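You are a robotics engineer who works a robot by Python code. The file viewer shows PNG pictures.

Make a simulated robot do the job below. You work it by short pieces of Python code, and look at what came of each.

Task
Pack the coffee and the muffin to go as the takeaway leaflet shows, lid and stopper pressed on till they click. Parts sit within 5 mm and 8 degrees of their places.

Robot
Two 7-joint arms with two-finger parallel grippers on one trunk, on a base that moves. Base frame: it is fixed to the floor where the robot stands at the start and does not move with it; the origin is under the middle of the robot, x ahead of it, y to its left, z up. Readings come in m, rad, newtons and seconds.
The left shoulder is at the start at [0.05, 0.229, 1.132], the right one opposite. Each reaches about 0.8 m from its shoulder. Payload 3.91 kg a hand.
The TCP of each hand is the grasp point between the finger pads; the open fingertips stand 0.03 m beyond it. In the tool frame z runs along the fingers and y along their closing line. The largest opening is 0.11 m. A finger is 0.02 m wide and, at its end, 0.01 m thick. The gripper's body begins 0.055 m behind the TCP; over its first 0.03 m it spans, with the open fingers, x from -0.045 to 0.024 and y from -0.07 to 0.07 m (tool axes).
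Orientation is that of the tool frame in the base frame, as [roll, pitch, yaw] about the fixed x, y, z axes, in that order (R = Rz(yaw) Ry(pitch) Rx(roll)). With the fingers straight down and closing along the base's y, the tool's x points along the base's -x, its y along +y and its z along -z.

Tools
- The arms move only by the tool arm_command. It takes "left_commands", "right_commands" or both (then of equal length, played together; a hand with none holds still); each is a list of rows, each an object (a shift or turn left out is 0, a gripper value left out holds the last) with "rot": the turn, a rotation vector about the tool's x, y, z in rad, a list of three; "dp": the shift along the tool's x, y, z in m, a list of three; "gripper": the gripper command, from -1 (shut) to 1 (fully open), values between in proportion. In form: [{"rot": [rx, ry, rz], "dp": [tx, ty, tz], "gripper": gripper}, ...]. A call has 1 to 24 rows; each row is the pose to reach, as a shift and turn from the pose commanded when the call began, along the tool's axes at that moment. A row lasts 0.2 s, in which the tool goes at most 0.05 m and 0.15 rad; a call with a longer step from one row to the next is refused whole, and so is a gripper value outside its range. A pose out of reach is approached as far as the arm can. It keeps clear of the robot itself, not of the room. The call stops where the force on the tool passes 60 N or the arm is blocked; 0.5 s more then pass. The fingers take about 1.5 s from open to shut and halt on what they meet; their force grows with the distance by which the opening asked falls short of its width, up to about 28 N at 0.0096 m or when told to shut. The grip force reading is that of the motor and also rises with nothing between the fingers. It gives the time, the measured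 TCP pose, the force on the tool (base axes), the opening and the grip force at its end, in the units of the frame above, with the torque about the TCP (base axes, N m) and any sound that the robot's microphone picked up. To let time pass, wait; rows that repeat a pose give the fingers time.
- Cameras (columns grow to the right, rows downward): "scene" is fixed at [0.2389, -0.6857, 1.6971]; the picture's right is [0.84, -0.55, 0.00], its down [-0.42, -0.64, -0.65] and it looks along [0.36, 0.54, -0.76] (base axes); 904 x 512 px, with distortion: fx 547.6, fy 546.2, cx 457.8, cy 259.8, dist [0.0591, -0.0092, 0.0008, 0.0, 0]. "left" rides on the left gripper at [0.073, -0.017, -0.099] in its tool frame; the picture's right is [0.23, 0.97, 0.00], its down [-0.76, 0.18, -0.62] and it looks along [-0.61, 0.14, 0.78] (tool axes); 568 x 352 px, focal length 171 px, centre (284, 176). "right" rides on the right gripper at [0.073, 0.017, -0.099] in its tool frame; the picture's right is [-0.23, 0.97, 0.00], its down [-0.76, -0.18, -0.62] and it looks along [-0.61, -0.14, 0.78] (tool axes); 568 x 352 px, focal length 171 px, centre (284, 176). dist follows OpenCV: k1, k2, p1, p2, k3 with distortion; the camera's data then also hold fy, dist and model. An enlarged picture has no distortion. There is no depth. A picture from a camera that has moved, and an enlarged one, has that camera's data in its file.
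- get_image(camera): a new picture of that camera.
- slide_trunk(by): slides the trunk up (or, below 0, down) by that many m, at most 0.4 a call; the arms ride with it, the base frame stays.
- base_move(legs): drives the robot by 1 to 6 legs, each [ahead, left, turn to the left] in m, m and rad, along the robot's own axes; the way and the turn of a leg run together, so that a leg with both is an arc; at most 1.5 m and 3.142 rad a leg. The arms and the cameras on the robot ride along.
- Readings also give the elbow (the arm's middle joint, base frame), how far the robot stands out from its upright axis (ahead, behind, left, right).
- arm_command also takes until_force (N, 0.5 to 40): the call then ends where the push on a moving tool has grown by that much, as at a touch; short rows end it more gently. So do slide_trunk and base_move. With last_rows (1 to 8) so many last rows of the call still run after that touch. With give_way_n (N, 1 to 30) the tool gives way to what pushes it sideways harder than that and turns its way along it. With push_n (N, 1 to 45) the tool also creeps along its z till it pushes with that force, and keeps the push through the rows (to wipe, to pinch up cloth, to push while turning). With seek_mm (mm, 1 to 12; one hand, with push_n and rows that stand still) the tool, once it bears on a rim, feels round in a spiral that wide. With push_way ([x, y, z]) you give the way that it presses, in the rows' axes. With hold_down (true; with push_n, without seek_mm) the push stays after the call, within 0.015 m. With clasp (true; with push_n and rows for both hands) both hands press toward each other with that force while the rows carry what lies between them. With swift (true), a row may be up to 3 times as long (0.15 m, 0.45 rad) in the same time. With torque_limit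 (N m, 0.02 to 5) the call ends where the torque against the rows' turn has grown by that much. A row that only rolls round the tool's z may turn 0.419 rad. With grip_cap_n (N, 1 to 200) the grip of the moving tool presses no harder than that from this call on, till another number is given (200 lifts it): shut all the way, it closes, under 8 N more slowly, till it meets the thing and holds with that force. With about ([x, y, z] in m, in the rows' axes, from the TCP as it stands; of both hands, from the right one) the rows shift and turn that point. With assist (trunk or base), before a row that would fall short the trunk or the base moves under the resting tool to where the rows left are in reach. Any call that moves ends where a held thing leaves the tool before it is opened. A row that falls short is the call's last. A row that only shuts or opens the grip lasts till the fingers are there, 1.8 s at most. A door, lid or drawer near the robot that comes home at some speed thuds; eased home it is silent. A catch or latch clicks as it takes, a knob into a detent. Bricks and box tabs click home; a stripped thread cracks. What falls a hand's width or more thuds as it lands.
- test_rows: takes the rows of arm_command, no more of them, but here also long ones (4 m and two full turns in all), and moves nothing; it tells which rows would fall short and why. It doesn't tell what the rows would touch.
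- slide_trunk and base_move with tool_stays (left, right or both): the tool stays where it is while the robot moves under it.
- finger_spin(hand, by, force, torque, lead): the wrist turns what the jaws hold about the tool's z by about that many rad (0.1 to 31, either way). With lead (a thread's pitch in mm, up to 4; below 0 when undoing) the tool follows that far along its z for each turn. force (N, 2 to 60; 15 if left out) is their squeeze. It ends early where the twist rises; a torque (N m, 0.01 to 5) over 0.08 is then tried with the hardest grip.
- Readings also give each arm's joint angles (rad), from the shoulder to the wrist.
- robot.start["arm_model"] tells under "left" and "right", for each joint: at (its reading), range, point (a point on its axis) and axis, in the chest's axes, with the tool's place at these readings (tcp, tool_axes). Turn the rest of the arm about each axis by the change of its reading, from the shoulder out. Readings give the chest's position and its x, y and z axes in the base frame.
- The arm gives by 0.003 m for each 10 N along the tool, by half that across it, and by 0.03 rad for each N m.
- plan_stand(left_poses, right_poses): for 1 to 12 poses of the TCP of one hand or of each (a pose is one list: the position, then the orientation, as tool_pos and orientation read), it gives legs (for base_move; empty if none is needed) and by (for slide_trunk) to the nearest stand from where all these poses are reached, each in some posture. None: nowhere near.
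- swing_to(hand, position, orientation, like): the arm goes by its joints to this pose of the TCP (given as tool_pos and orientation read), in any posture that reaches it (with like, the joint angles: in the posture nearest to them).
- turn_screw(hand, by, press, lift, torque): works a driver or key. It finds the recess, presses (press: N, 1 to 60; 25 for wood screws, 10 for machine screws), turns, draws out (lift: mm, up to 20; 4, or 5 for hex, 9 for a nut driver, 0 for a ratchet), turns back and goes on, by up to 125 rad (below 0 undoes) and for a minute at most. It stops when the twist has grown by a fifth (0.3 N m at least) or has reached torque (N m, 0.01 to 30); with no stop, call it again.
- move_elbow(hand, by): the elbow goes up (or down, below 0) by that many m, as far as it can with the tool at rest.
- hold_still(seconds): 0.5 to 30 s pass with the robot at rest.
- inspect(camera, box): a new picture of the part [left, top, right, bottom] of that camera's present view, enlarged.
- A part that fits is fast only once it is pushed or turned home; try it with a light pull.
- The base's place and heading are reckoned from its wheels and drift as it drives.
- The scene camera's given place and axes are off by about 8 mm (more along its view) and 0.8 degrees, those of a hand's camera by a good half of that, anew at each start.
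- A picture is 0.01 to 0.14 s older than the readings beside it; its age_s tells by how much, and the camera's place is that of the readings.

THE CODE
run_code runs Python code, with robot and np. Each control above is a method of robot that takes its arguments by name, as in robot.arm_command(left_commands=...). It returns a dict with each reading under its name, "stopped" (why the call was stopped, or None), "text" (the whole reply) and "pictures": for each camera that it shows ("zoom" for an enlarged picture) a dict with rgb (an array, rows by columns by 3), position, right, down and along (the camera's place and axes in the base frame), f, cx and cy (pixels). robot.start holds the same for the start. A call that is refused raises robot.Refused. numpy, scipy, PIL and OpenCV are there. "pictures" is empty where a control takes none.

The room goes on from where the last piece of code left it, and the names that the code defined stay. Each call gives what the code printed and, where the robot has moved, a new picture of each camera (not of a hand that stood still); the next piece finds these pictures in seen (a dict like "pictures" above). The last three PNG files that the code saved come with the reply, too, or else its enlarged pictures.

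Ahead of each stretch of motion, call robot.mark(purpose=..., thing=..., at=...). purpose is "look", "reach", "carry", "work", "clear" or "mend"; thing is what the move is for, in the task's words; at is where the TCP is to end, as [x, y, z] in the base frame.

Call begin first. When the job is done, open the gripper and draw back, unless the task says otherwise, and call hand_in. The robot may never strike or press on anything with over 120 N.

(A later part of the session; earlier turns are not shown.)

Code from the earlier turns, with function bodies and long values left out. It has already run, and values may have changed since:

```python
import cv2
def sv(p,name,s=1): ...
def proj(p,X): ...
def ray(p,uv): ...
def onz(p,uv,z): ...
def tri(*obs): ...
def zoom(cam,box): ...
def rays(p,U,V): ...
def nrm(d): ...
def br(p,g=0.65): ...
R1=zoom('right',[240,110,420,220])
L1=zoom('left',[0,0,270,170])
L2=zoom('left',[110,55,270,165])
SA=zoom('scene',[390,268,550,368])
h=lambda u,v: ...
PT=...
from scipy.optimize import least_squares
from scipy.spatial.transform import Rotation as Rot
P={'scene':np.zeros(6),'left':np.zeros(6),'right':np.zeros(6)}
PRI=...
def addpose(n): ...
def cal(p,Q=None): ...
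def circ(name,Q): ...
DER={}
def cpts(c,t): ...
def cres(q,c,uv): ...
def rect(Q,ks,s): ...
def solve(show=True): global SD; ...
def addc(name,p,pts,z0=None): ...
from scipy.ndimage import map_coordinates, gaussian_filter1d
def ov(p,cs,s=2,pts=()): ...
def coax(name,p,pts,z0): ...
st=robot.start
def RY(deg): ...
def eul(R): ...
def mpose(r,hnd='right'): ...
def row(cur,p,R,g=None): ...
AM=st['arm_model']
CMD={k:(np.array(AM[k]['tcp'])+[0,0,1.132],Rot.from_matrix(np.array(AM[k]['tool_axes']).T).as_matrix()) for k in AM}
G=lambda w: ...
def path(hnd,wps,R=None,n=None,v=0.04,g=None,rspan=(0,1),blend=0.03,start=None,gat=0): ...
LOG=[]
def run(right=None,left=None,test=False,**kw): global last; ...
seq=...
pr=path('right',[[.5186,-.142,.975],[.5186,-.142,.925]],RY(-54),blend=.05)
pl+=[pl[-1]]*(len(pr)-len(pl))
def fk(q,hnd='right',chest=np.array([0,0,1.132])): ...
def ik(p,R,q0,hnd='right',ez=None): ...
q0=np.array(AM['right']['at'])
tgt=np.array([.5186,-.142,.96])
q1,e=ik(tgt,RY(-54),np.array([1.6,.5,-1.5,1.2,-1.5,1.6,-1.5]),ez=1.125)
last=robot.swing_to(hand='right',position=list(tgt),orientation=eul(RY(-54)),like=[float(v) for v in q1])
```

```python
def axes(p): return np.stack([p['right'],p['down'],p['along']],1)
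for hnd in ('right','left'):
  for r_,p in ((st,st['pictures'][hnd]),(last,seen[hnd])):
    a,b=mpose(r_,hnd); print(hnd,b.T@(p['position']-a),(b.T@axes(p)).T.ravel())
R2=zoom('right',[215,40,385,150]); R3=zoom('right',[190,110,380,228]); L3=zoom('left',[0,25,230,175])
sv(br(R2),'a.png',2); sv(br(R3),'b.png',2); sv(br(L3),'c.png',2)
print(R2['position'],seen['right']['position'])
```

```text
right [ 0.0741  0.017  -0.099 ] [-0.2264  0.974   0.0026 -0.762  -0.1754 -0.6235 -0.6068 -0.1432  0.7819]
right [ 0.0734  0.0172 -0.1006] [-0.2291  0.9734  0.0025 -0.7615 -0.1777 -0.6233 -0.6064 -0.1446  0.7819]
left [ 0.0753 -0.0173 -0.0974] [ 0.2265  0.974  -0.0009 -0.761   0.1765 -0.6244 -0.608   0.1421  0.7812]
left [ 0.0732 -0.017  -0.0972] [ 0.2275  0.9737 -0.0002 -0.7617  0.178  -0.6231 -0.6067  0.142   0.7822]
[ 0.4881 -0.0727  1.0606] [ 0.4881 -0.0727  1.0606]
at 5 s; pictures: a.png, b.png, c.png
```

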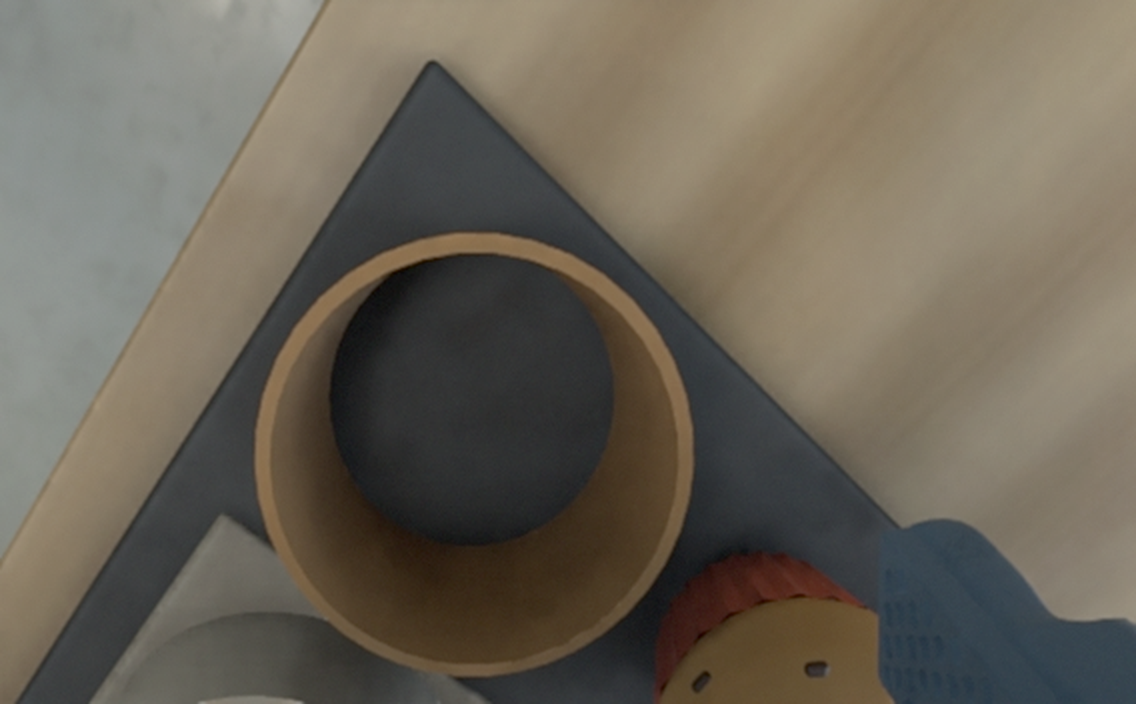

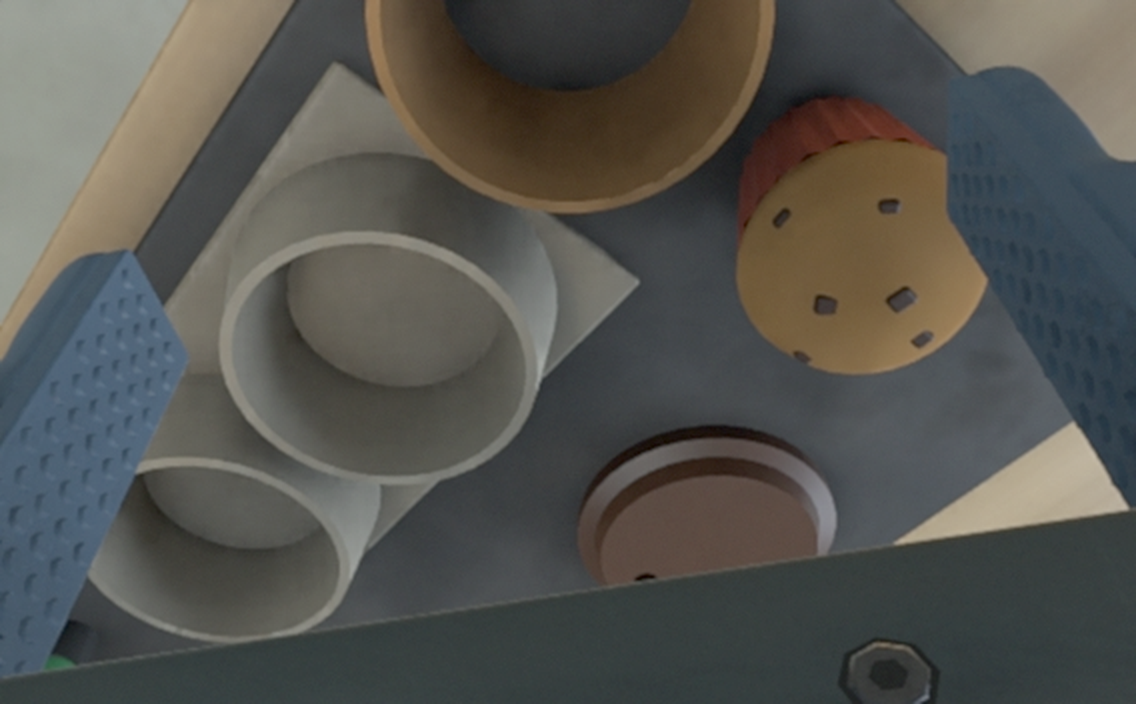

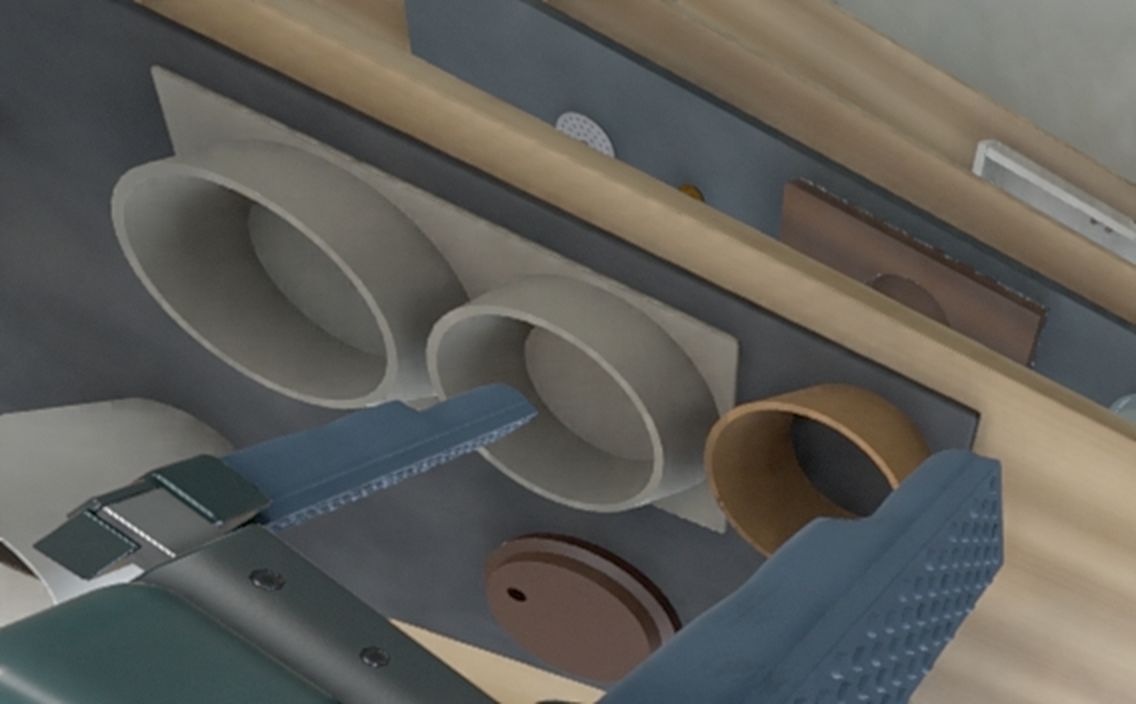

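```python
def orth(M): U_,_,V_=np.linalg.svd(M); return U_@V_
MNT={'right':(np.array([.073,.017,-.099]),orth(np.array([[-.2274,.9738,0],[-.7615,-.1778,-.6233],[-.607,-.1417,.782]]).T)),
     'left':(np.array([.073,-.017,-.099]),orth(np.array([[.2274,.9738,0],[-.7615,.1778,-.6233],[-.607,.1417,.782]]).T))}
def fused(r,p,hnd,cmd=None,verbose=False):
    a,b=mpose(r,hnd); Rc=axes(p)@MNT[hnd][1].T; pc=p['position']-Rc@MNT[hnd][0]
    f_=fk(r[hnd+'_joint angles'],hnd,np.array([0,0,r['chest position'][2]]))
    ps=[a,pc,f_[0]]; Rs=[b,Rc,f_[1]]
    if cmd is not None: ps+=[cmd[0]]; Rs+=[cmd[1]]
    Rm=orth(np.mean(Rs,0))
    if verbose:
        for x,y in zip(ps,Rs): print('  ',x,Rot.from_matrix(y@Rm.T).as_rotvec())
    return np.mean(ps,0),Rm
TP={}
def reg(p,hnd,name=None,r=None,cmd=None):
    p['cam']=hnd; p['pose']=name
    if hnd=='scene': return p
    if name not in TP: TP[name]=fused(r or last,p,hnd,cmd,True)
    a,b=TP[name]; p['position']=a+b@MNT[hnd][0]; p['right'],p['down'],p['along']=(b@MNT[hnd][1]).T; addpose(name); return p
def intool(p):
    q=dict(p); hnd=p['cam']; q['position']=MNT[hnd][0]; q['right'],q['down'],q['along']=MNT[hnd][1].T; q['pose']=None; return q
c0={k:(np.array(AM[k]['tcp'])+[0,0,1.132],orth(np.array(AM[k]['tool_axes']).T)) for k in AM}
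reg(R1,'right','R0',st,c0['right']); [reg(z,'left','L0',st,c0['left']) for z in (L1,L2)]
[reg(z,'right','Ra',last,CMD['right']) for z in (R2,R3)]; reg(L3,'left','La',last,CMD['left'])
PT['matB']+=[(R2,h(433,61)),(L3,h(979,412))]
PT['cNL']+=[(R2,h(222,514)),(R3,h(336,62)),(L3,h(738,339))]
PT['cFL']+=[(R3,h(639,282)),(L3,h(724,532))]
PT['cNR']+=[(L3,h(152,66))]
PT['hole']+=[(L3,h(516,594))]
for k,a,b in [('ch0',(864,143),(902,299)),('ch1',(832,212),(825,305)),('ch3',(765,138),(890,206)),('ch6',(735,247),(781,217))]:
    PT[k]=[(SA,h(*a)),(R3,h(*b))]; P[k]=tri(*[(cal(p),u) for p,u in PT[k]])[0]
addc('slv',R2,[(255,445),(475,232),(694,450),(475,676)])
addc('wL',R3,[(219,345),(360,232),(539,370),(400,485)])
addc('wR',R3,[(190,458),(350,565),(230,643)])
addc('lidtop',R3,[(600,560),(715,475),(818,540)])
# fingertips in the tool frame
R3t=intool(R3); P['tip']=np.array([.009,.03]); PRI['tip']=(np.array([.009,.03]),np.array([.002,.0007]))
for k,sx,sy,uv in [('t1',1,-1,(131,251)),('t2',-1,-1,(188,358)),('t3',1,1,(948,78)),('t4',-1,1,(947,213))]:
    DER[k]=(lambda Q,sx=sx,sy=sy:np.array([sx*Q['tip'][0],sy*.055,Q['tip'][1]]))
    print(k,onz(cal(R3t),h(*uv),.03))
solve(['scene','right','left','slv','wL','wR','cup','lidtop','matA','ch0'])
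for uv in [(131,251),(188,358),(948,78),(947,213)]: print(onz(cal(R3t),h(*uv),.03))
```

```text
[ 0.311  -0.368   1.1343] [ 0.0013 -0.     -0.0005]
   [ 0.3099 -0.3682  1.1343] [-0.0013  0.0004  0.0005]
   [ 0.3095 -0.3675  1.1343] [-0.0004  0.0004  0.0001]
   [ 0.3096 -0.3675  1.1341] [ 0.0005 -0.0008 -0.0002]
   [ 0.4684 -0.0169  1.0703] [-0.0014  0.0001  0.0007]
   [ 0.4662 -0.0172  1.0688] [-0.0003 -0.001  -0.0001]
   [ 0.467  -0.0173  1.0705] [ 0.0015  0.0008 -0.0008]
   [ 0.4672 -0.0171  1.0704] [0.0002 0.0001 0.0002]
   [ 0.5179 -0.1421  0.9601] [ 0.0005 -0.0015  0.0022]
   [ 0.5175 -0.1418  0.9617] [-0.0005  0.0008  0.0005]
   [ 0.5188 -0.1422  0.9607] [-0.0005 -0.0011 -0.001 ]
   [ 0.5186 -0.142   0.96  ] [ 0.0006  0.0018 -0.0017]
   [0.4099 0.0586 1.0712] [-0.0009  0.     -0.0003]
   [0.4097 0.0586 1.0693] [-0.0008  0.0003 -0.0001]
   [0.4102 0.059  1.0702] [ 0.0011 -0.0003  0.0012]
   [0.41   0.06   1.0704] [ 0.0007  0.     -0.0008]
t1 [ 0.0122 -0.0564  0.03  ]
t2 [-0.0069 -0.0569  0.03  ]
t3 [0.0125 0.056  0.03  ]
t4 [-0.0072  0.0561  0.03  ]
cir cup left L0 4 1.0167290699933318
cir lidtop scene None 6 0.8448460823855205
cir lidtop right R0 4 0.7176196903091914
scene [-0.0002  0.0018 -0.0093  0.0009  0.0023 -0.0077] +- [2.5 2.6 3.6 2.  2.7 2.8]
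left [ 0.0021  0.0036  0.0014  0.0071 -0.007   0.0008] +- [2.  2.1 2.6 2.4 3.  2.8]
right [ 0.0019  0.0005  0.0059  0.0006  0.0139 -0.0059] +- [1.6 2.1 2.4 2.1 2.7 2.8]
matA [ 0.3851 -0.4689  0.8061] +- [1.3 1.2 3. ]
slv [ 0.5232 -0.1384  0.8541  0.0399] +- [1.4 1.4 2.9 0.2]
wL [ 0.5154 -0.2413  0.8441  0.041 ] +- [1.2 1.2 2.9 0.2]
wR [ 0.4906 -0.3297  0.8439  0.0409] +- [1.2 1.1 2.9 0.2]
cup [ 0.5943 -0.4459  0.8997  0.0399] +- [1.1 1.  2.9 0.2]
lidtop [ 0.6405 -0.2877  0.8237  0.036 ] +- [1.1 1.1 3.  0.2]
ch0 [ 0.6092 -0.1568  0.8716] +- [1.3 1.4 2.9]
cost 49.922430768276854 229
[ 0.0096 -0.0559  0.03  ]
[-0.0094 -0.0563  0.03  ]
[0.0103 0.0557 0.03  ]
[-0.0092  0.0559  0.03  ]
at 5 s; pictures: none, as the robot has not moved
```

```python
P['tip']=np.array([.0095,.03,.0555]); PRI['tip']=(np.array([.0095,.03,.0553]),np.array([.002,.0004,.0004]))
for k,sx,sy,uv in [('t1',1,-1,(131,251)),('t2',-1,-1,(188,358)),('t3',1,1,(948,78)),('t4',-1,1,(947,213))]:
    DER[k]=(lambda Q,sx=sx,sy=sy:np.array([sx*Q['tip'][0],sy*Q['tip'][2],Q['tip'][1]])); PT[k]=[(R3t,h(*uv))]
solve(['right','slv','wL','matA','tip'])
s=P['slv'].copy(); gz=s[2]-0.015+0.03
robot.mark(purpose='reach',thing='cup sleeve',at=[s[0],s[1],gz])
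ps=path('right',[[s[0],s[1],.91],[s[0],s[1],gz]],v=.025,g=G(.096))
ps+=[(ps[-1][0],ps[-1][1],-1)]
run(ps,grip_cap_n=7)
```

```text
cir cup left L0 4 1.0121849017400533
cir lidtop scene None 6 0.8401856738537877
cir lidtop right R0 4 0.726595918824242
right [ 0.0022  0.0007  0.0074  0.0014  0.0128 -0.0042] +- [0.4 0.4 1.  2.  2.  1.6]
matA [ 0.3852 -0.4688  0.8054] +- [0.8 0.9 1.3]
slv [ 0.5238 -0.1391  0.8534  0.0398] +- [0.6 0.6 1.1 0.1]
wL [ 0.5158 -0.2418  0.8434  0.0409] +- [0.6 0.6 1.1 0.1]
tip [0.0095 0.03   0.0554] +- [0.1 0.4 0.4]
cost 52.05642694853259 238
t: 8.4
left_tool_pos: [0.4099, 0.0586, 1.071]
left_orientation: [-3.14, 0.0, -3.141]
left_force: [-0.2, -0.2, -0.3]
left_moment: [0.01, -0.02, -0.01]
left_width: 0.1101
left_finger_force: 0.0
left_joint angles: [1.854, 0.442, -1.491, 1.761, -1.279, 1.716, -1.789]
left_elbow: [0.3298, 0.3427, 1.2112]
right_tool_pos: [0.5217, -0.1392, 0.866]
right_orientation: [-3.14, 0.002, 2.203]
right_force: [0.9, 0.1, -0.1]
right_moment: [0.0, -0.02, 0.0]
right_width: 0.0787
right_finger_force: 4.2
right_joint angles: [1.393, 0.515, -1.531, 1.429, -1.717, 1.504, -1.286]
right_elbow: [0.3256, -0.3632, 1.0844]
right joints allow a turn about the tool's z of: [4.363, -1.571]
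trunk travel left (down, up): [-0.352, 0.151]
robot x, y, heading: [0.001, -0.003, -0.001]
stands out: [0.582, 0.295, 0.4, 0.428]
chest position: [-0.0002, -0.0, 1.1289]
chest axes: [[1.0, 0.0, 0.0], [0.0, 1.0, 0.0], [0.0, 0.0, 1.0]]
stopped: None | cmd [ 0.5238 -0.1391  0.8684] meas-cmd [-0.0021 -0.0001 -0.0024]
at 8 s; pictures: scene, right
```

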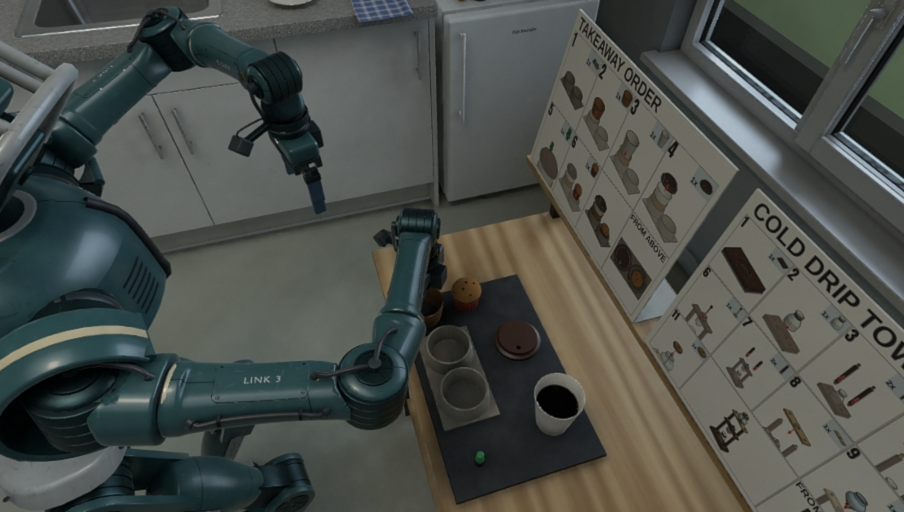

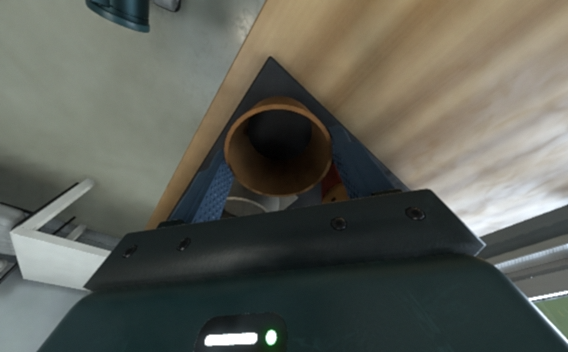

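```python
R4=reg(zoom('right',[170,45,400,205]),'right','Rb',last,None)
def snap(p,c,arcs=((0,360),),w=6,n=120,sign=0,q=None,thr=3):
    q=q or cal(p); im=cv2.GaussianBlur(p['rgb'].astype(np.float32),(0,0),0.7)
    t=np.concatenate([np.radians(np.arange(a,b,360/n)) for a,b in arcs])
    f=c if callable(c) else (lambda t:cpts(c,t))
    a=proj(q,f(t)); b=proj(q,f(t+1e-3))-a; b/=np.linalg.norm(b,axis=1)[:,None]; N=np.stack([b[:,1],-b[:,0]],-1)
    ctr=proj(q,f(np.linspace(0,2*np.pi,20,endpoint=False))).mean(0); N*=np.sign(((a-ctr)*N).sum(1))[:,None]
    s=np.arange(-w-1,w+1.01,.25); out=[]
    for u,nn,tt in zip(a,N,b):
        if not(w+3<u[0]<im.shape[1]-w-3 and w+3<u[1]<im.shape[0]-w-3): continue
        X=u+s[:,None,None]*nn+np.array([-2,-1,0,1,2])[None,:,None]*tt-0.5
        pr=np.stack([map_coordinates(im[...,k],[X[...,1],X[...,0]],order=1).mean(1) for k in range(3)],-1)
        d=gaussian_filter1d(pr,2,axis=0,order=1)*4
        g=np.linalg.norm(d,axis=1) if sign==0 else sign*d.sum(1)/1.7
        i=np.argmax(g[4:-4])+4
        if g[i]>thr and 4<i<len(s)-5: out.append(u+nn*s[i])
    return np.array(out)
def fitc(q,uv,c0,free=(0,1,2)):
    c0=np.array(c0,float); free=list(free)
    def mk(x): c=c0.copy(); c[free]=x; return c
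    s=least_squares(lambda x:cres(q,mk(x),uv),c0[free],x_scale=1e-3,loss='cauchy',f_scale=.7); return mk(s.x),np.median(np.abs(s.fun)).round(2),len(uv)
def dots(im,uv,s=2,col=(0,255,0)):
    for u in np.array(uv)*s-.5: cv2.circle(im,(int(u[0]*16),int(u[1]*16)),20,col,-1,cv2.LINE_AA,4)
    return im
uv=snap(R4,P['slv'],w=5,sign=-1); c,e,n=fitc(cal(R4),uv,P['slv']); print(c,e,n,P['slv']); a,b=TP['Rb']; print('in tool',b.T@(c[:3]-a))
sv(dots(ov(R4,['slv'],pts=[P['matB']]),uv),'a.png')
```

```text
[ 0.5217 -0.1392  0.866 ] [-0.0002 -0.0012  0.0011]
   [ 0.5223 -0.1386  0.8663] [-0.0004  0.0007 -0.0011]
   [ 0.5229 -0.1394  0.8666] [0.0006 0.0005 0.    ]
[ 0.5224 -0.1395  0.8523  0.0398] 0.14 89 [ 0.5238 -0.1391  0.8534  0.0398]
in tool [-0.0003 -0.0002  0.014 ]
at 8 s; pictures: a.png
```

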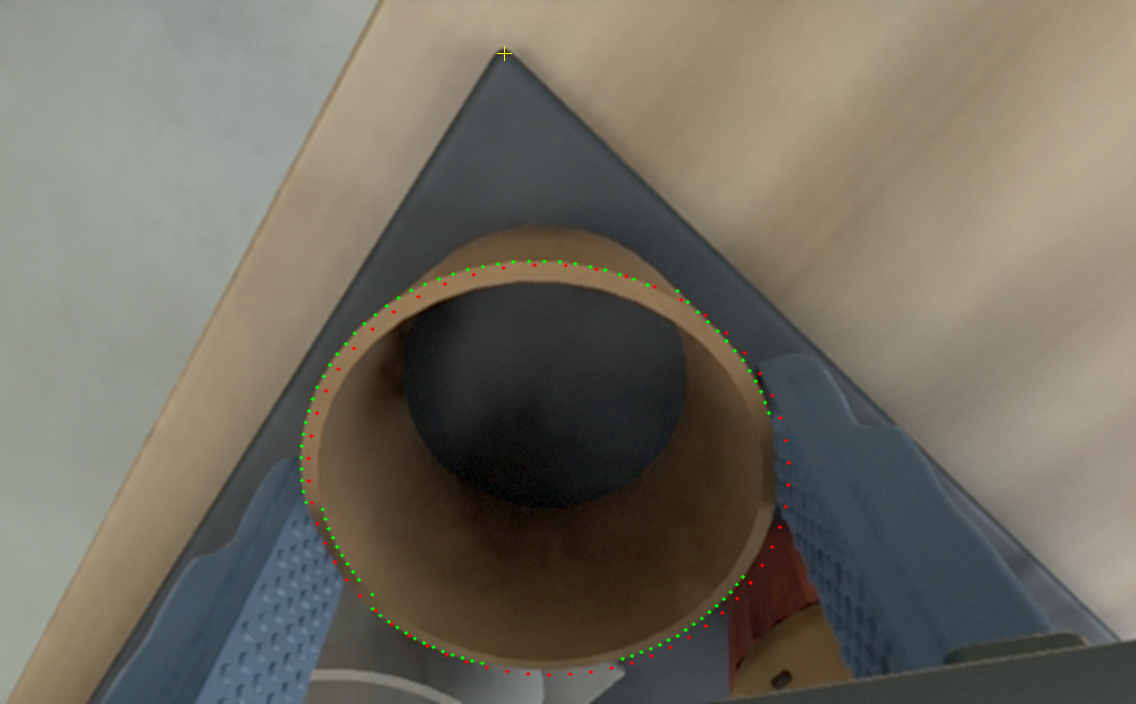

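```python
PT['matB']+=[(R4,h(504,49))]
w=P['wL']; c=CMD['right'][0]
robot.mark(purpose='carry',thing='cup sleeve',at=[w[0],w[1],.88])
run(path('right',[[c[0],c[1],.93],[w[0]+.0005,w[1],.93],[w[0]+.0005,w[1],.896]],v=.03,blend=.02))
R5=reg(zoom('right',[170,45,400,205]),'right','Rc',last,None); L4=reg(zoom('left',[0,25,230,175]),'left','La'); S4=reg(zoom('scene',[380,290,540,390]),'scene')
sv(ov(R5,['wL'],pts=[P['cNL'],P['cFL'],P['matB']]),'a.png'); sv(ov(L4,['wL']),'b.png'); sv(ov(S4,['wL'],s=1),'c.png')
```

```text
t: 10.6
left_tool_pos: [0.4099, 0.0586, 1.071]
left_orientation: [-3.14, 0.0, -3.141]
left_force: [-0.2, 0.3, 0.2]
left_moment: [0.02, 0.02, 0.01]
left_width: 0.1101
left_finger_force: 0.0
left_joint angles: [1.854, 0.442, -1.491, 1.761, -1.279, 1.716, -1.789]
left_elbow: [0.3298, 0.3427, 1.2112]
right_tool_pos: [0.516, -0.2418, 0.8969]
right_orientation: [-3.14, 0.002, 2.203]
right_force: [-0.5, -0.7, -0.1]
right_moment: [-0.02, 0.01, -0.04]
right_width: 0.0787
right_finger_force: 4.5
right_joint angles: [1.421, 0.773, -1.487, 1.525, -1.677, 1.548, -1.454]
right_elbow: [0.2831, -0.4297, 1.0948]
right joints allow a turn about the tool's z of: [4.363, -1.571]
trunk travel left (down, up): [-0.352, 0.151]
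robot x, y, heading: [0.001, -0.003, -0.001]
stands out: [0.576, 0.295, 0.4, 0.496]
chest position: [-0.0002, -0.0, 1.1289]
chest axes: [[1.0, 0.0, 0.0], [0.0, 1.0, 0.0], [0.0, 0.0, 1.0]]
stopped: None | cmd [ 0.5163 -0.2418  0.896 ] meas-cmd [-0.0003  0.      0.0009]
   [ 0.516  -0.2418  0.8969] [-0.0001 -0.0015  0.0001]
   [ 0.5167 -0.2433  0.8958] [-0.     0.001  0.   ]
   [ 0.5163 -0.242   0.8955] [ 0.0002  0.0006 -0.0001]
at 11 s; pictures: scene, right, a.png, b.png, c.png
```

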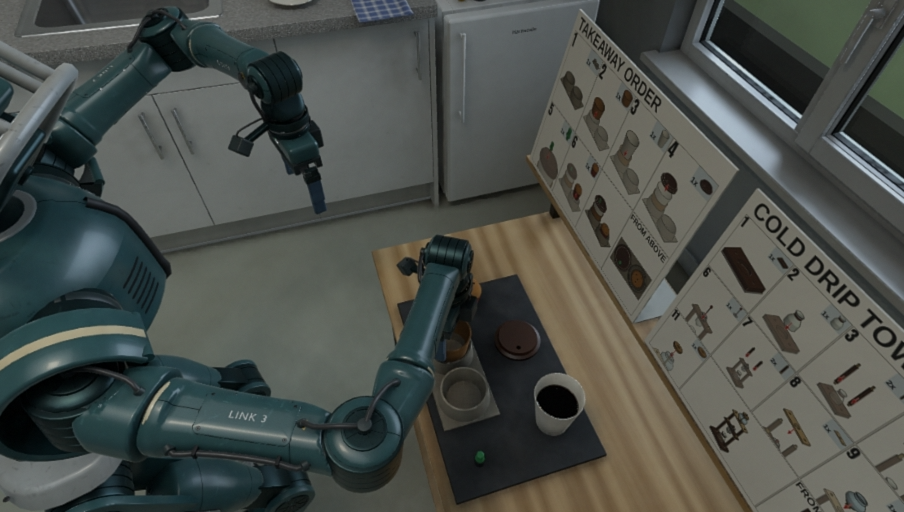

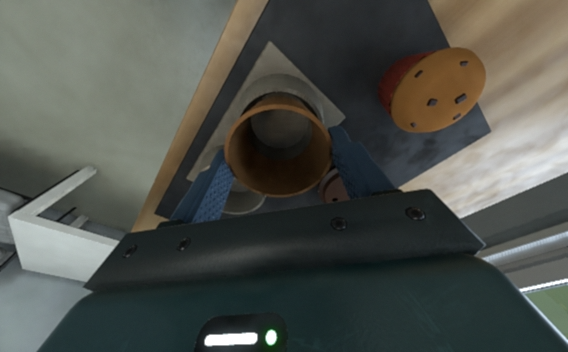

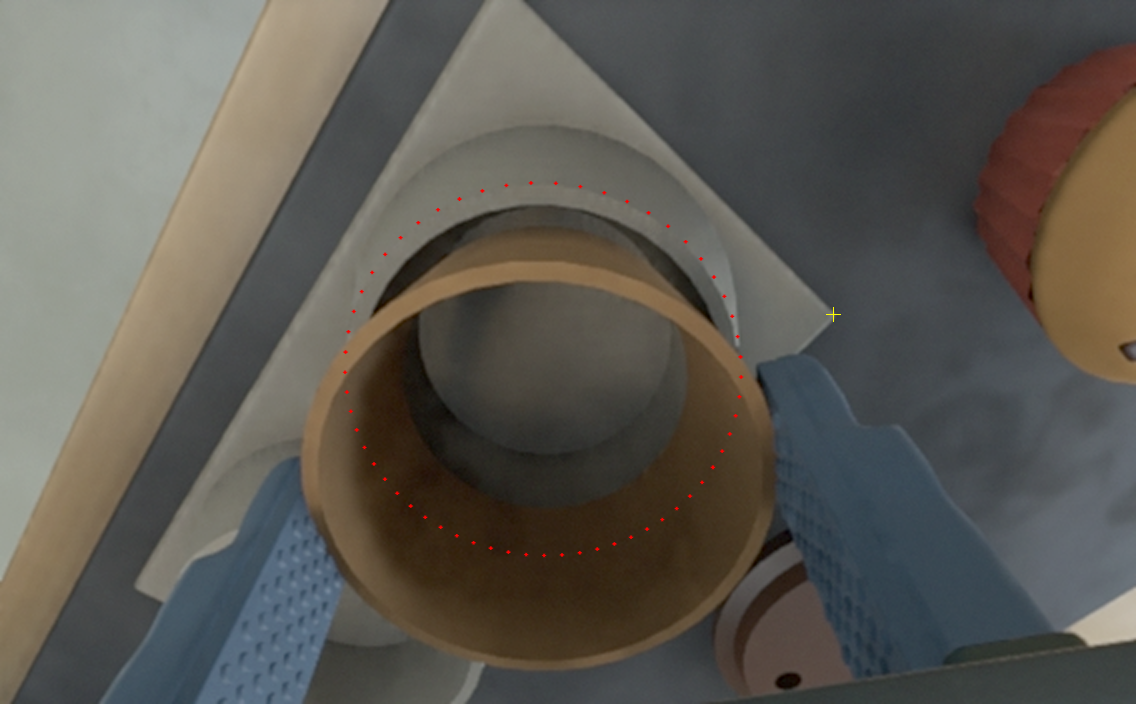

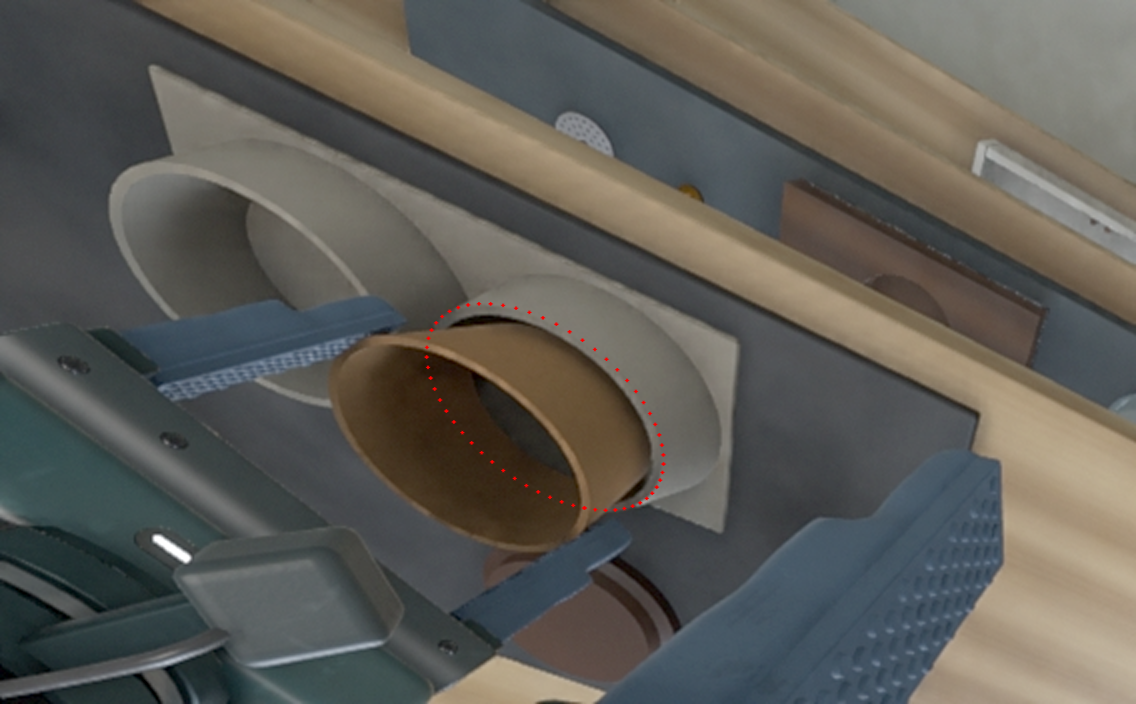

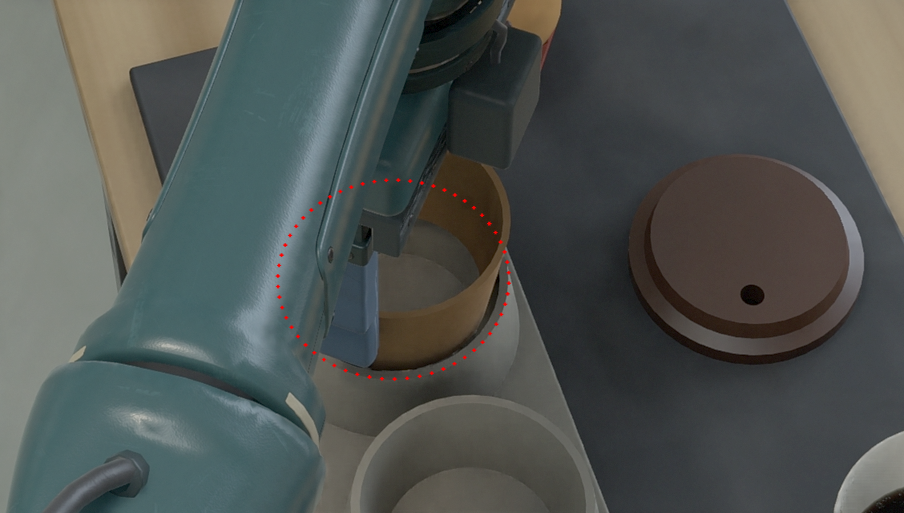

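```python
R6=reg(zoom('right',[340,35,510,145]),'right','Rc'); R7=reg(zoom('right',[140,30,440,225]),'right','Rc')
c=CMD['right'][0]
ps=[(np.array([c[0],c[1],z]),CMD['right'][1],None) for z in [.892,.888,.8855,.883,.881,.879,.877,.875]]
run(ps,until_force=2)
sv(br(R6),'a.png',2); sv(br(R7),'b.png',2)
R8=reg(zoom('right',[170,45,400,205]),'right','Rd',last,None); sv(ov(R8,['wL']),'c.png')
```

```text
t: 12.2
left_tool_pos: [0.4098, 0.0586, 1.071]
left_orientation: [-3.14, 0.0, -3.141]
left_force: [0.0, -0.2, 0.4]
left_moment: [0.02, 0.0, 0.03]
left_width: 0.1101
left_finger_force: 0.1
left_joint angles: [1.854, 0.442, -1.491, 1.761, -1.279, 1.716, -1.789]
left_elbow: [0.3298, 0.3427, 1.2112]
right_tool_pos: [0.5164, -0.2415, 0.8835]
right_orientation: [-3.14, 0.002, 2.203]
right_force: [0.0, 0.0, 0.2]
right_moment: [-0.02, -0.04, 0.02]
right_width: 0.0787
right_finger_force: 4.6
right_joint angles: [1.4, 0.77, -1.494, 1.518, -1.691, 1.524, -1.454]
right_elbow: [0.2834, -0.4302, 1.0919]
right joints allow a turn about the tool's z of: [4.363, -1.571]
trunk travel left (down, up): [-0.349, 0.154]
robot x, y, heading: [0.001, -0.003, -0.001]
stands out: [0.576, 0.295, 0.4, 0.495]
chest position: [-0.0002, -0.0, 1.1289]
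chest axes: [[1.0, 0.0, 0.0], [0.0, 1.0, 0.0], [0.0, 0.0, 1.0]]
stopped in row 6 (right hand): the force on the tool changed by as much as was asked; the commanded pose now lies on the row's line, as far along as the tool got
stopped: stopped in row 6 (right hand): the force on the tool changed by as much as was asked; the commanded pose now lies on the row's line, as far along as the tool got | cmd [ 0.5163 -0.2418  0.875 ] meas-cmd [0.0001 0.0003 0.0085]
   [ 0.5164 -0.2415  0.8835] [-0.0014 -0.0014  0.0016]
   [ 0.5163 -0.2418  0.8816] [ 0.0017  0.0014 -0.0003]
   [ 0.5165 -0.2419  0.8832] [-0.0003 -0.0001 -0.0013]
at 12 s; pictures: scene, right, a.png, b.png, c.png
```

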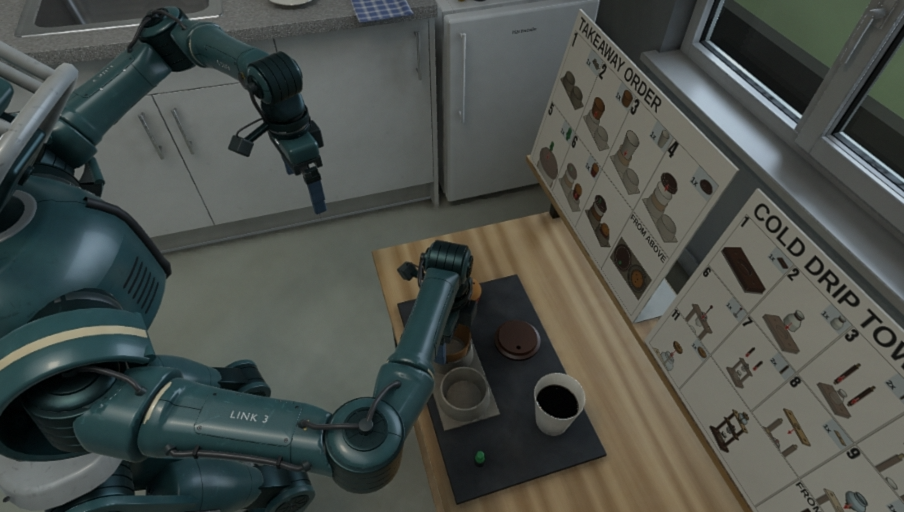

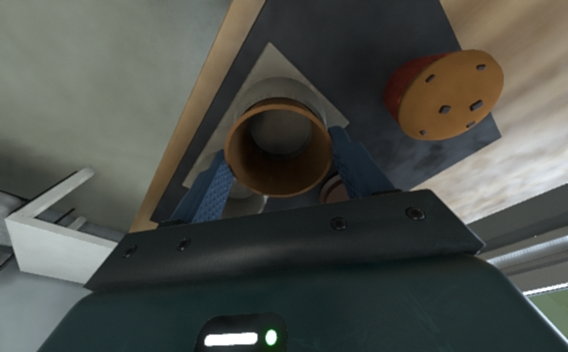

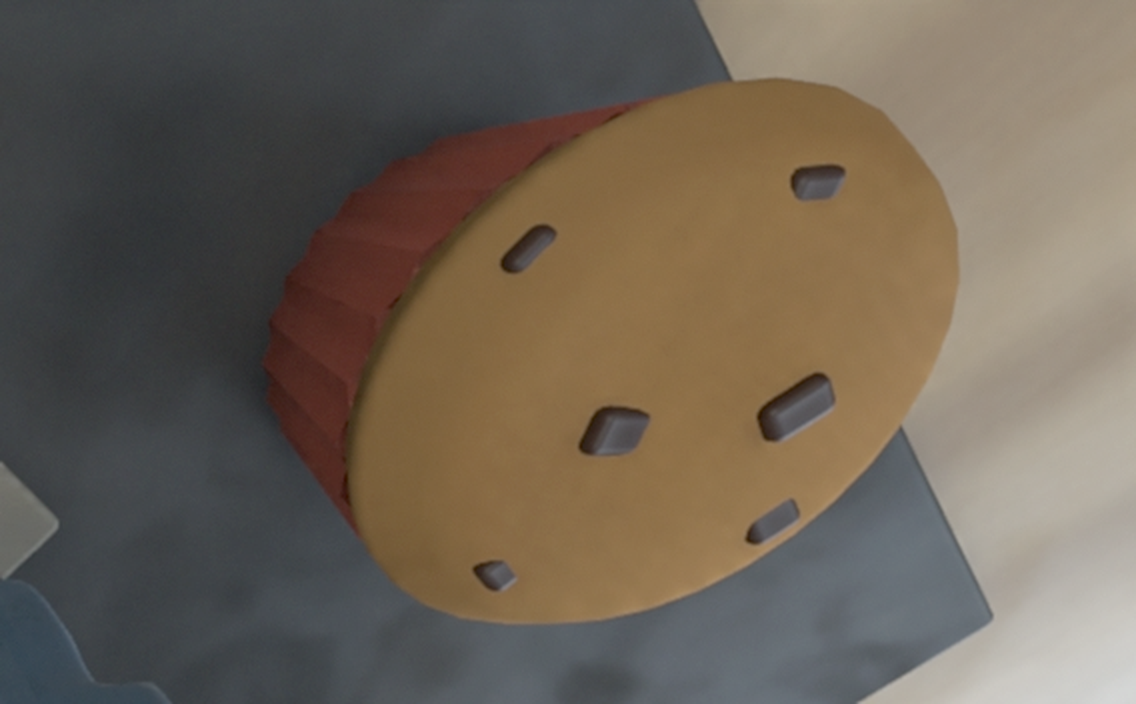

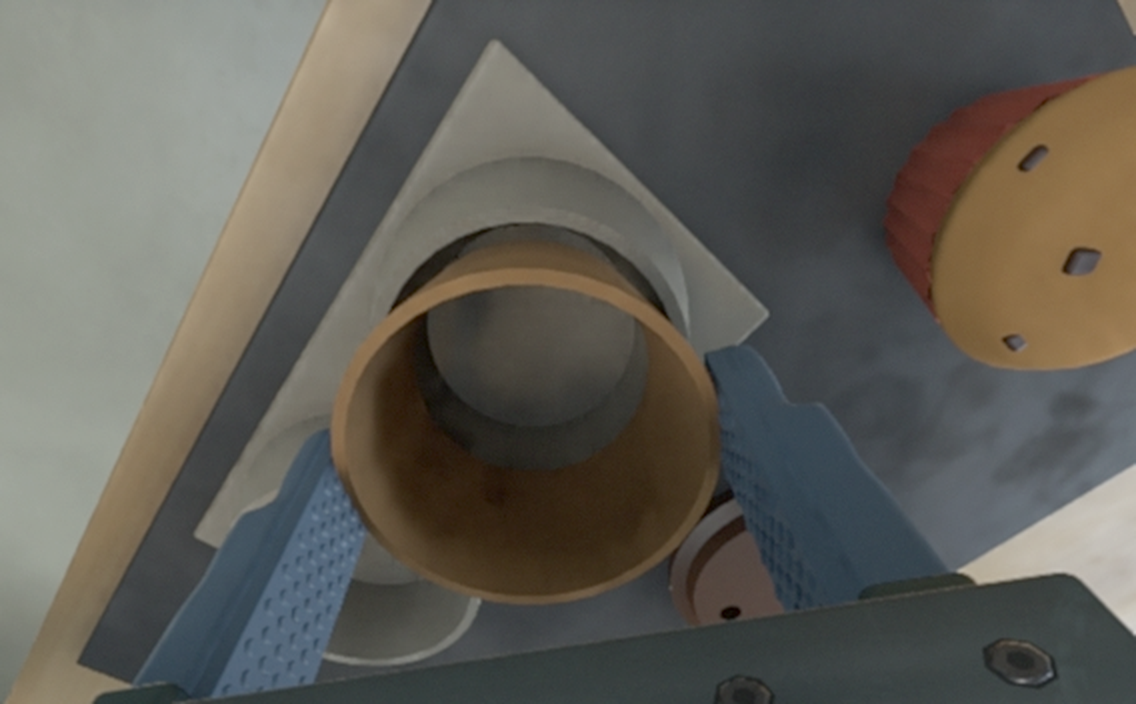

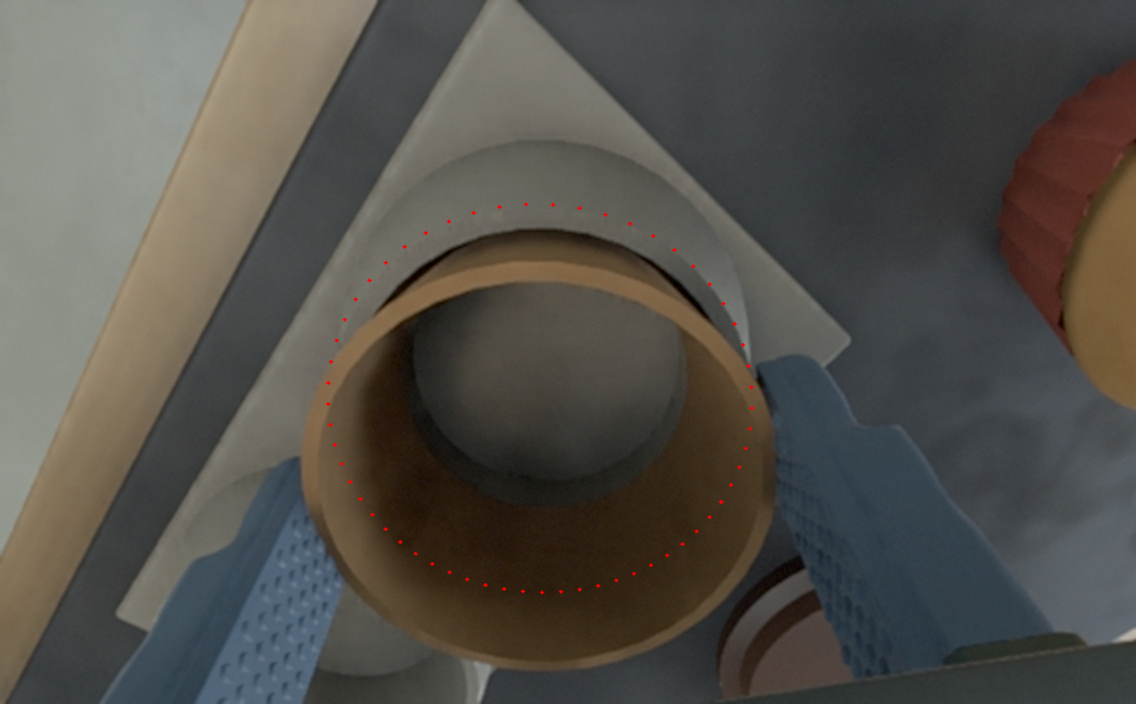

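```python
CMD['right']=(np.array([c[0],c[1],.8828]),CMD['right'][1])
PT['matC']+=[(R6,h(993,618))]; PT['cFL']+=[(R6,h(59,524))]; PT['cNL']+=[(R7,h(495,39))]; PT['cNR']+=[(R7,h(195,535))]; PT['matA']+=[(R7,h(78,662))]; PT['hole']+=[(R5,h(788,681))]
for k,uv in [('ch0',(802,409)),('ch1',(619,433)),('ch3',(821,184)),('ch6',(531,250))]: PT[k]+=[(R6,h(*uv))]
solve(['scene','right','cup','wL','matA','lidtop','hole','stop'])
cu=P['cup'].copy(); c=CMD['right'][0]; gz=cu[2]+.008
robot.mark(purpose='clear',thing='cup sleeve',at=list(c))
run([(c,CMD['right'][1],G(.102))])
robot.mark(purpose='reach',thing='coffee cup',at=[cu[0],cu[1],gz])
ps=path('right',[[c[0],c[1],.935],[cu[0],cu[1],.975],[cu[0],cu[1],gz]],v=.04,blend=.025)
t=run(ps,test=True); print(len(ps),t)
if 'every row' in t: run(ps)
R9=reg(zoom('right',[170,60,400,220]),'right','Re',last,None); S5=reg(zoom('scene',[380,290,540,390]),'scene')
sv(ov(R9,['cup']),'a.png'); sv(ov(S5,['wL',[*P['wL'][:2],.8685,.0398]]),'b.png')
```

```text
cir cup left L0 4 1.008222405776859
cir lidtop scene None 6 0.8447627283313331
cir lidtop right R0 4 0.7298008039877677
scene [-0.0003  0.0031 -0.0076  0.0014  0.0031 -0.0065] +- [2.1 2.  2.1 1.8 2.  1.8]
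right [ 0.0024  0.0006  0.0074  0.0011  0.0117 -0.0051] +- [0.3 0.4 1.  1.7 1.6 1.4]
matA [ 0.3853 -0.4691  0.8056] +- [0.7 0.8 1.1]
hole [ 0.6271 -0.3081  0.8233] +- [0.6 0.6 1.1]
stop [ 0.4504 -0.4368  0.8384] +- [0.7 0.8 1.7]
wL [ 0.5158 -0.2419  0.8434  0.0409] +- [0.4 0.5 1.  0.1]
cup [ 0.5943 -0.4463  0.8989  0.0398] +- [0.6 0.7 1.1 0.1]
lidtop [ 0.6407 -0.2885  0.823   0.0359] +- [0.6 0.6 1.1 0.1]
cost 55.86316039001083 278
t: 13.0
left_tool_pos: [0.4099, 0.0586, 1.071]
left_orientation: [-3.14, 0.0, -3.141]
left_force: [-0.5, 0.3, -0.1]
left_mean force: [0.29, 0.3, 0.19]
left_moment: [0.02, 0.01, 0.02]
left_width: 0.1101
left_finger_force: 0.1
left_joint angles: [1.854, 0.442, -1.491, 1.761, -1.279, 1.716, -1.789]
left_elbow: [0.3298, 0.3427, 1.2112]
right_tool_pos: [0.5164, -0.2415, 0.8835]
right_orientation: [-3.14, 0.002, 2.203]
right_force: [-0.9, -0.2, 0.3]
right_mean force: [0.05, 0.08, 0.15]
right_moment: [0.02, 0.0, 0.01]
right_width: 0.1017
right_finger_force: 0.1
right_joint angles: [1.4, 0.77, -1.494, 1.518, -1.691, 1.524, -1.454]
right_elbow: [0.2834, -0.4302, 1.0919]
right joints allow a turn about the tool's z of: [4.363, -1.571]
trunk travel left (down, up): [-0.349, 0.154]
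robot x, y, heading: [0.001, -0.003, -0.001]
stands out: [0.576, 0.295, 0.4, 0.495]
chest position: [-0.0002, -0.0, 1.1289]
chest axes: [[1.0, 0.0, 0.0], [0.0, 1.0, 0.0], [0.0, 0.0, 1.0]]
stopped: None | cmd [ 0.5163 -0.2418  0.8828] meas-cmd [0.0001 0.0003 0.0007]
11 every row is in reach
t: 15.6
left_tool_pos: [0.4099, 0.0586, 1.071]
left_orientation: [-3.14, 0.0, -3.141]
left_force: [0.8, 0.3, 0.2]
left_moment: [-0.01, 0.02, 0.01]
left_width: 0.1101
left_finger_force: 0.0
left_joint angles: [1.854, 0.442, -1.491, 1.761, -1.279, 1.716, -1.789]
left_elbow: [0.3298, 0.3427, 1.2112]
right_tool_pos: [0.5946, -0.4447, 0.9069]
right_orientation: [-3.138, 0.002, 2.203]
right_force: [0.2, -0.6, 0.2]
right_moment: [-0.02, -0.01, 0.0]
right_width: 0.1017
right_finger_force: 0.1
right_joint angles: [1.464, 0.716, -1.442, 0.696, -1.67, 1.55, -2.227]
right_elbow: [0.2935, -0.4207, 1.1056]
right joints allow a turn about the tool's z of: [5.236, -0.698]
trunk travel left (down, up): [-0.349, 0.154]
robot x, y, heading: [0.001, -0.003, -0.001]
stands out: [0.654, 0.295, 0.4, 0.498]
chest position: [-0.0001, -0.0, 1.1289]
chest axes: [[1.0, 0.0, -0.0001], [0.0, 1.0, 0.0], [0.0001, 0.0, 1.0]]
stopped: None | cmd [ 0.5943 -0.4463  0.9069] meas-cmd [0.0003 0.0016 0.    ]
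   [ 0.5946 -0.4447  0.9069] [-0.0009 -0.0008  0.0008]
   [ 0.5951 -0.4463  0.9065] [ 0.0007 -0.0003 -0.0015]
   [ 0.5945 -0.445   0.9059] [0.0002 0.0011 0.0007]
at 16 s; pictures: scene, right, a.png, b.png
```

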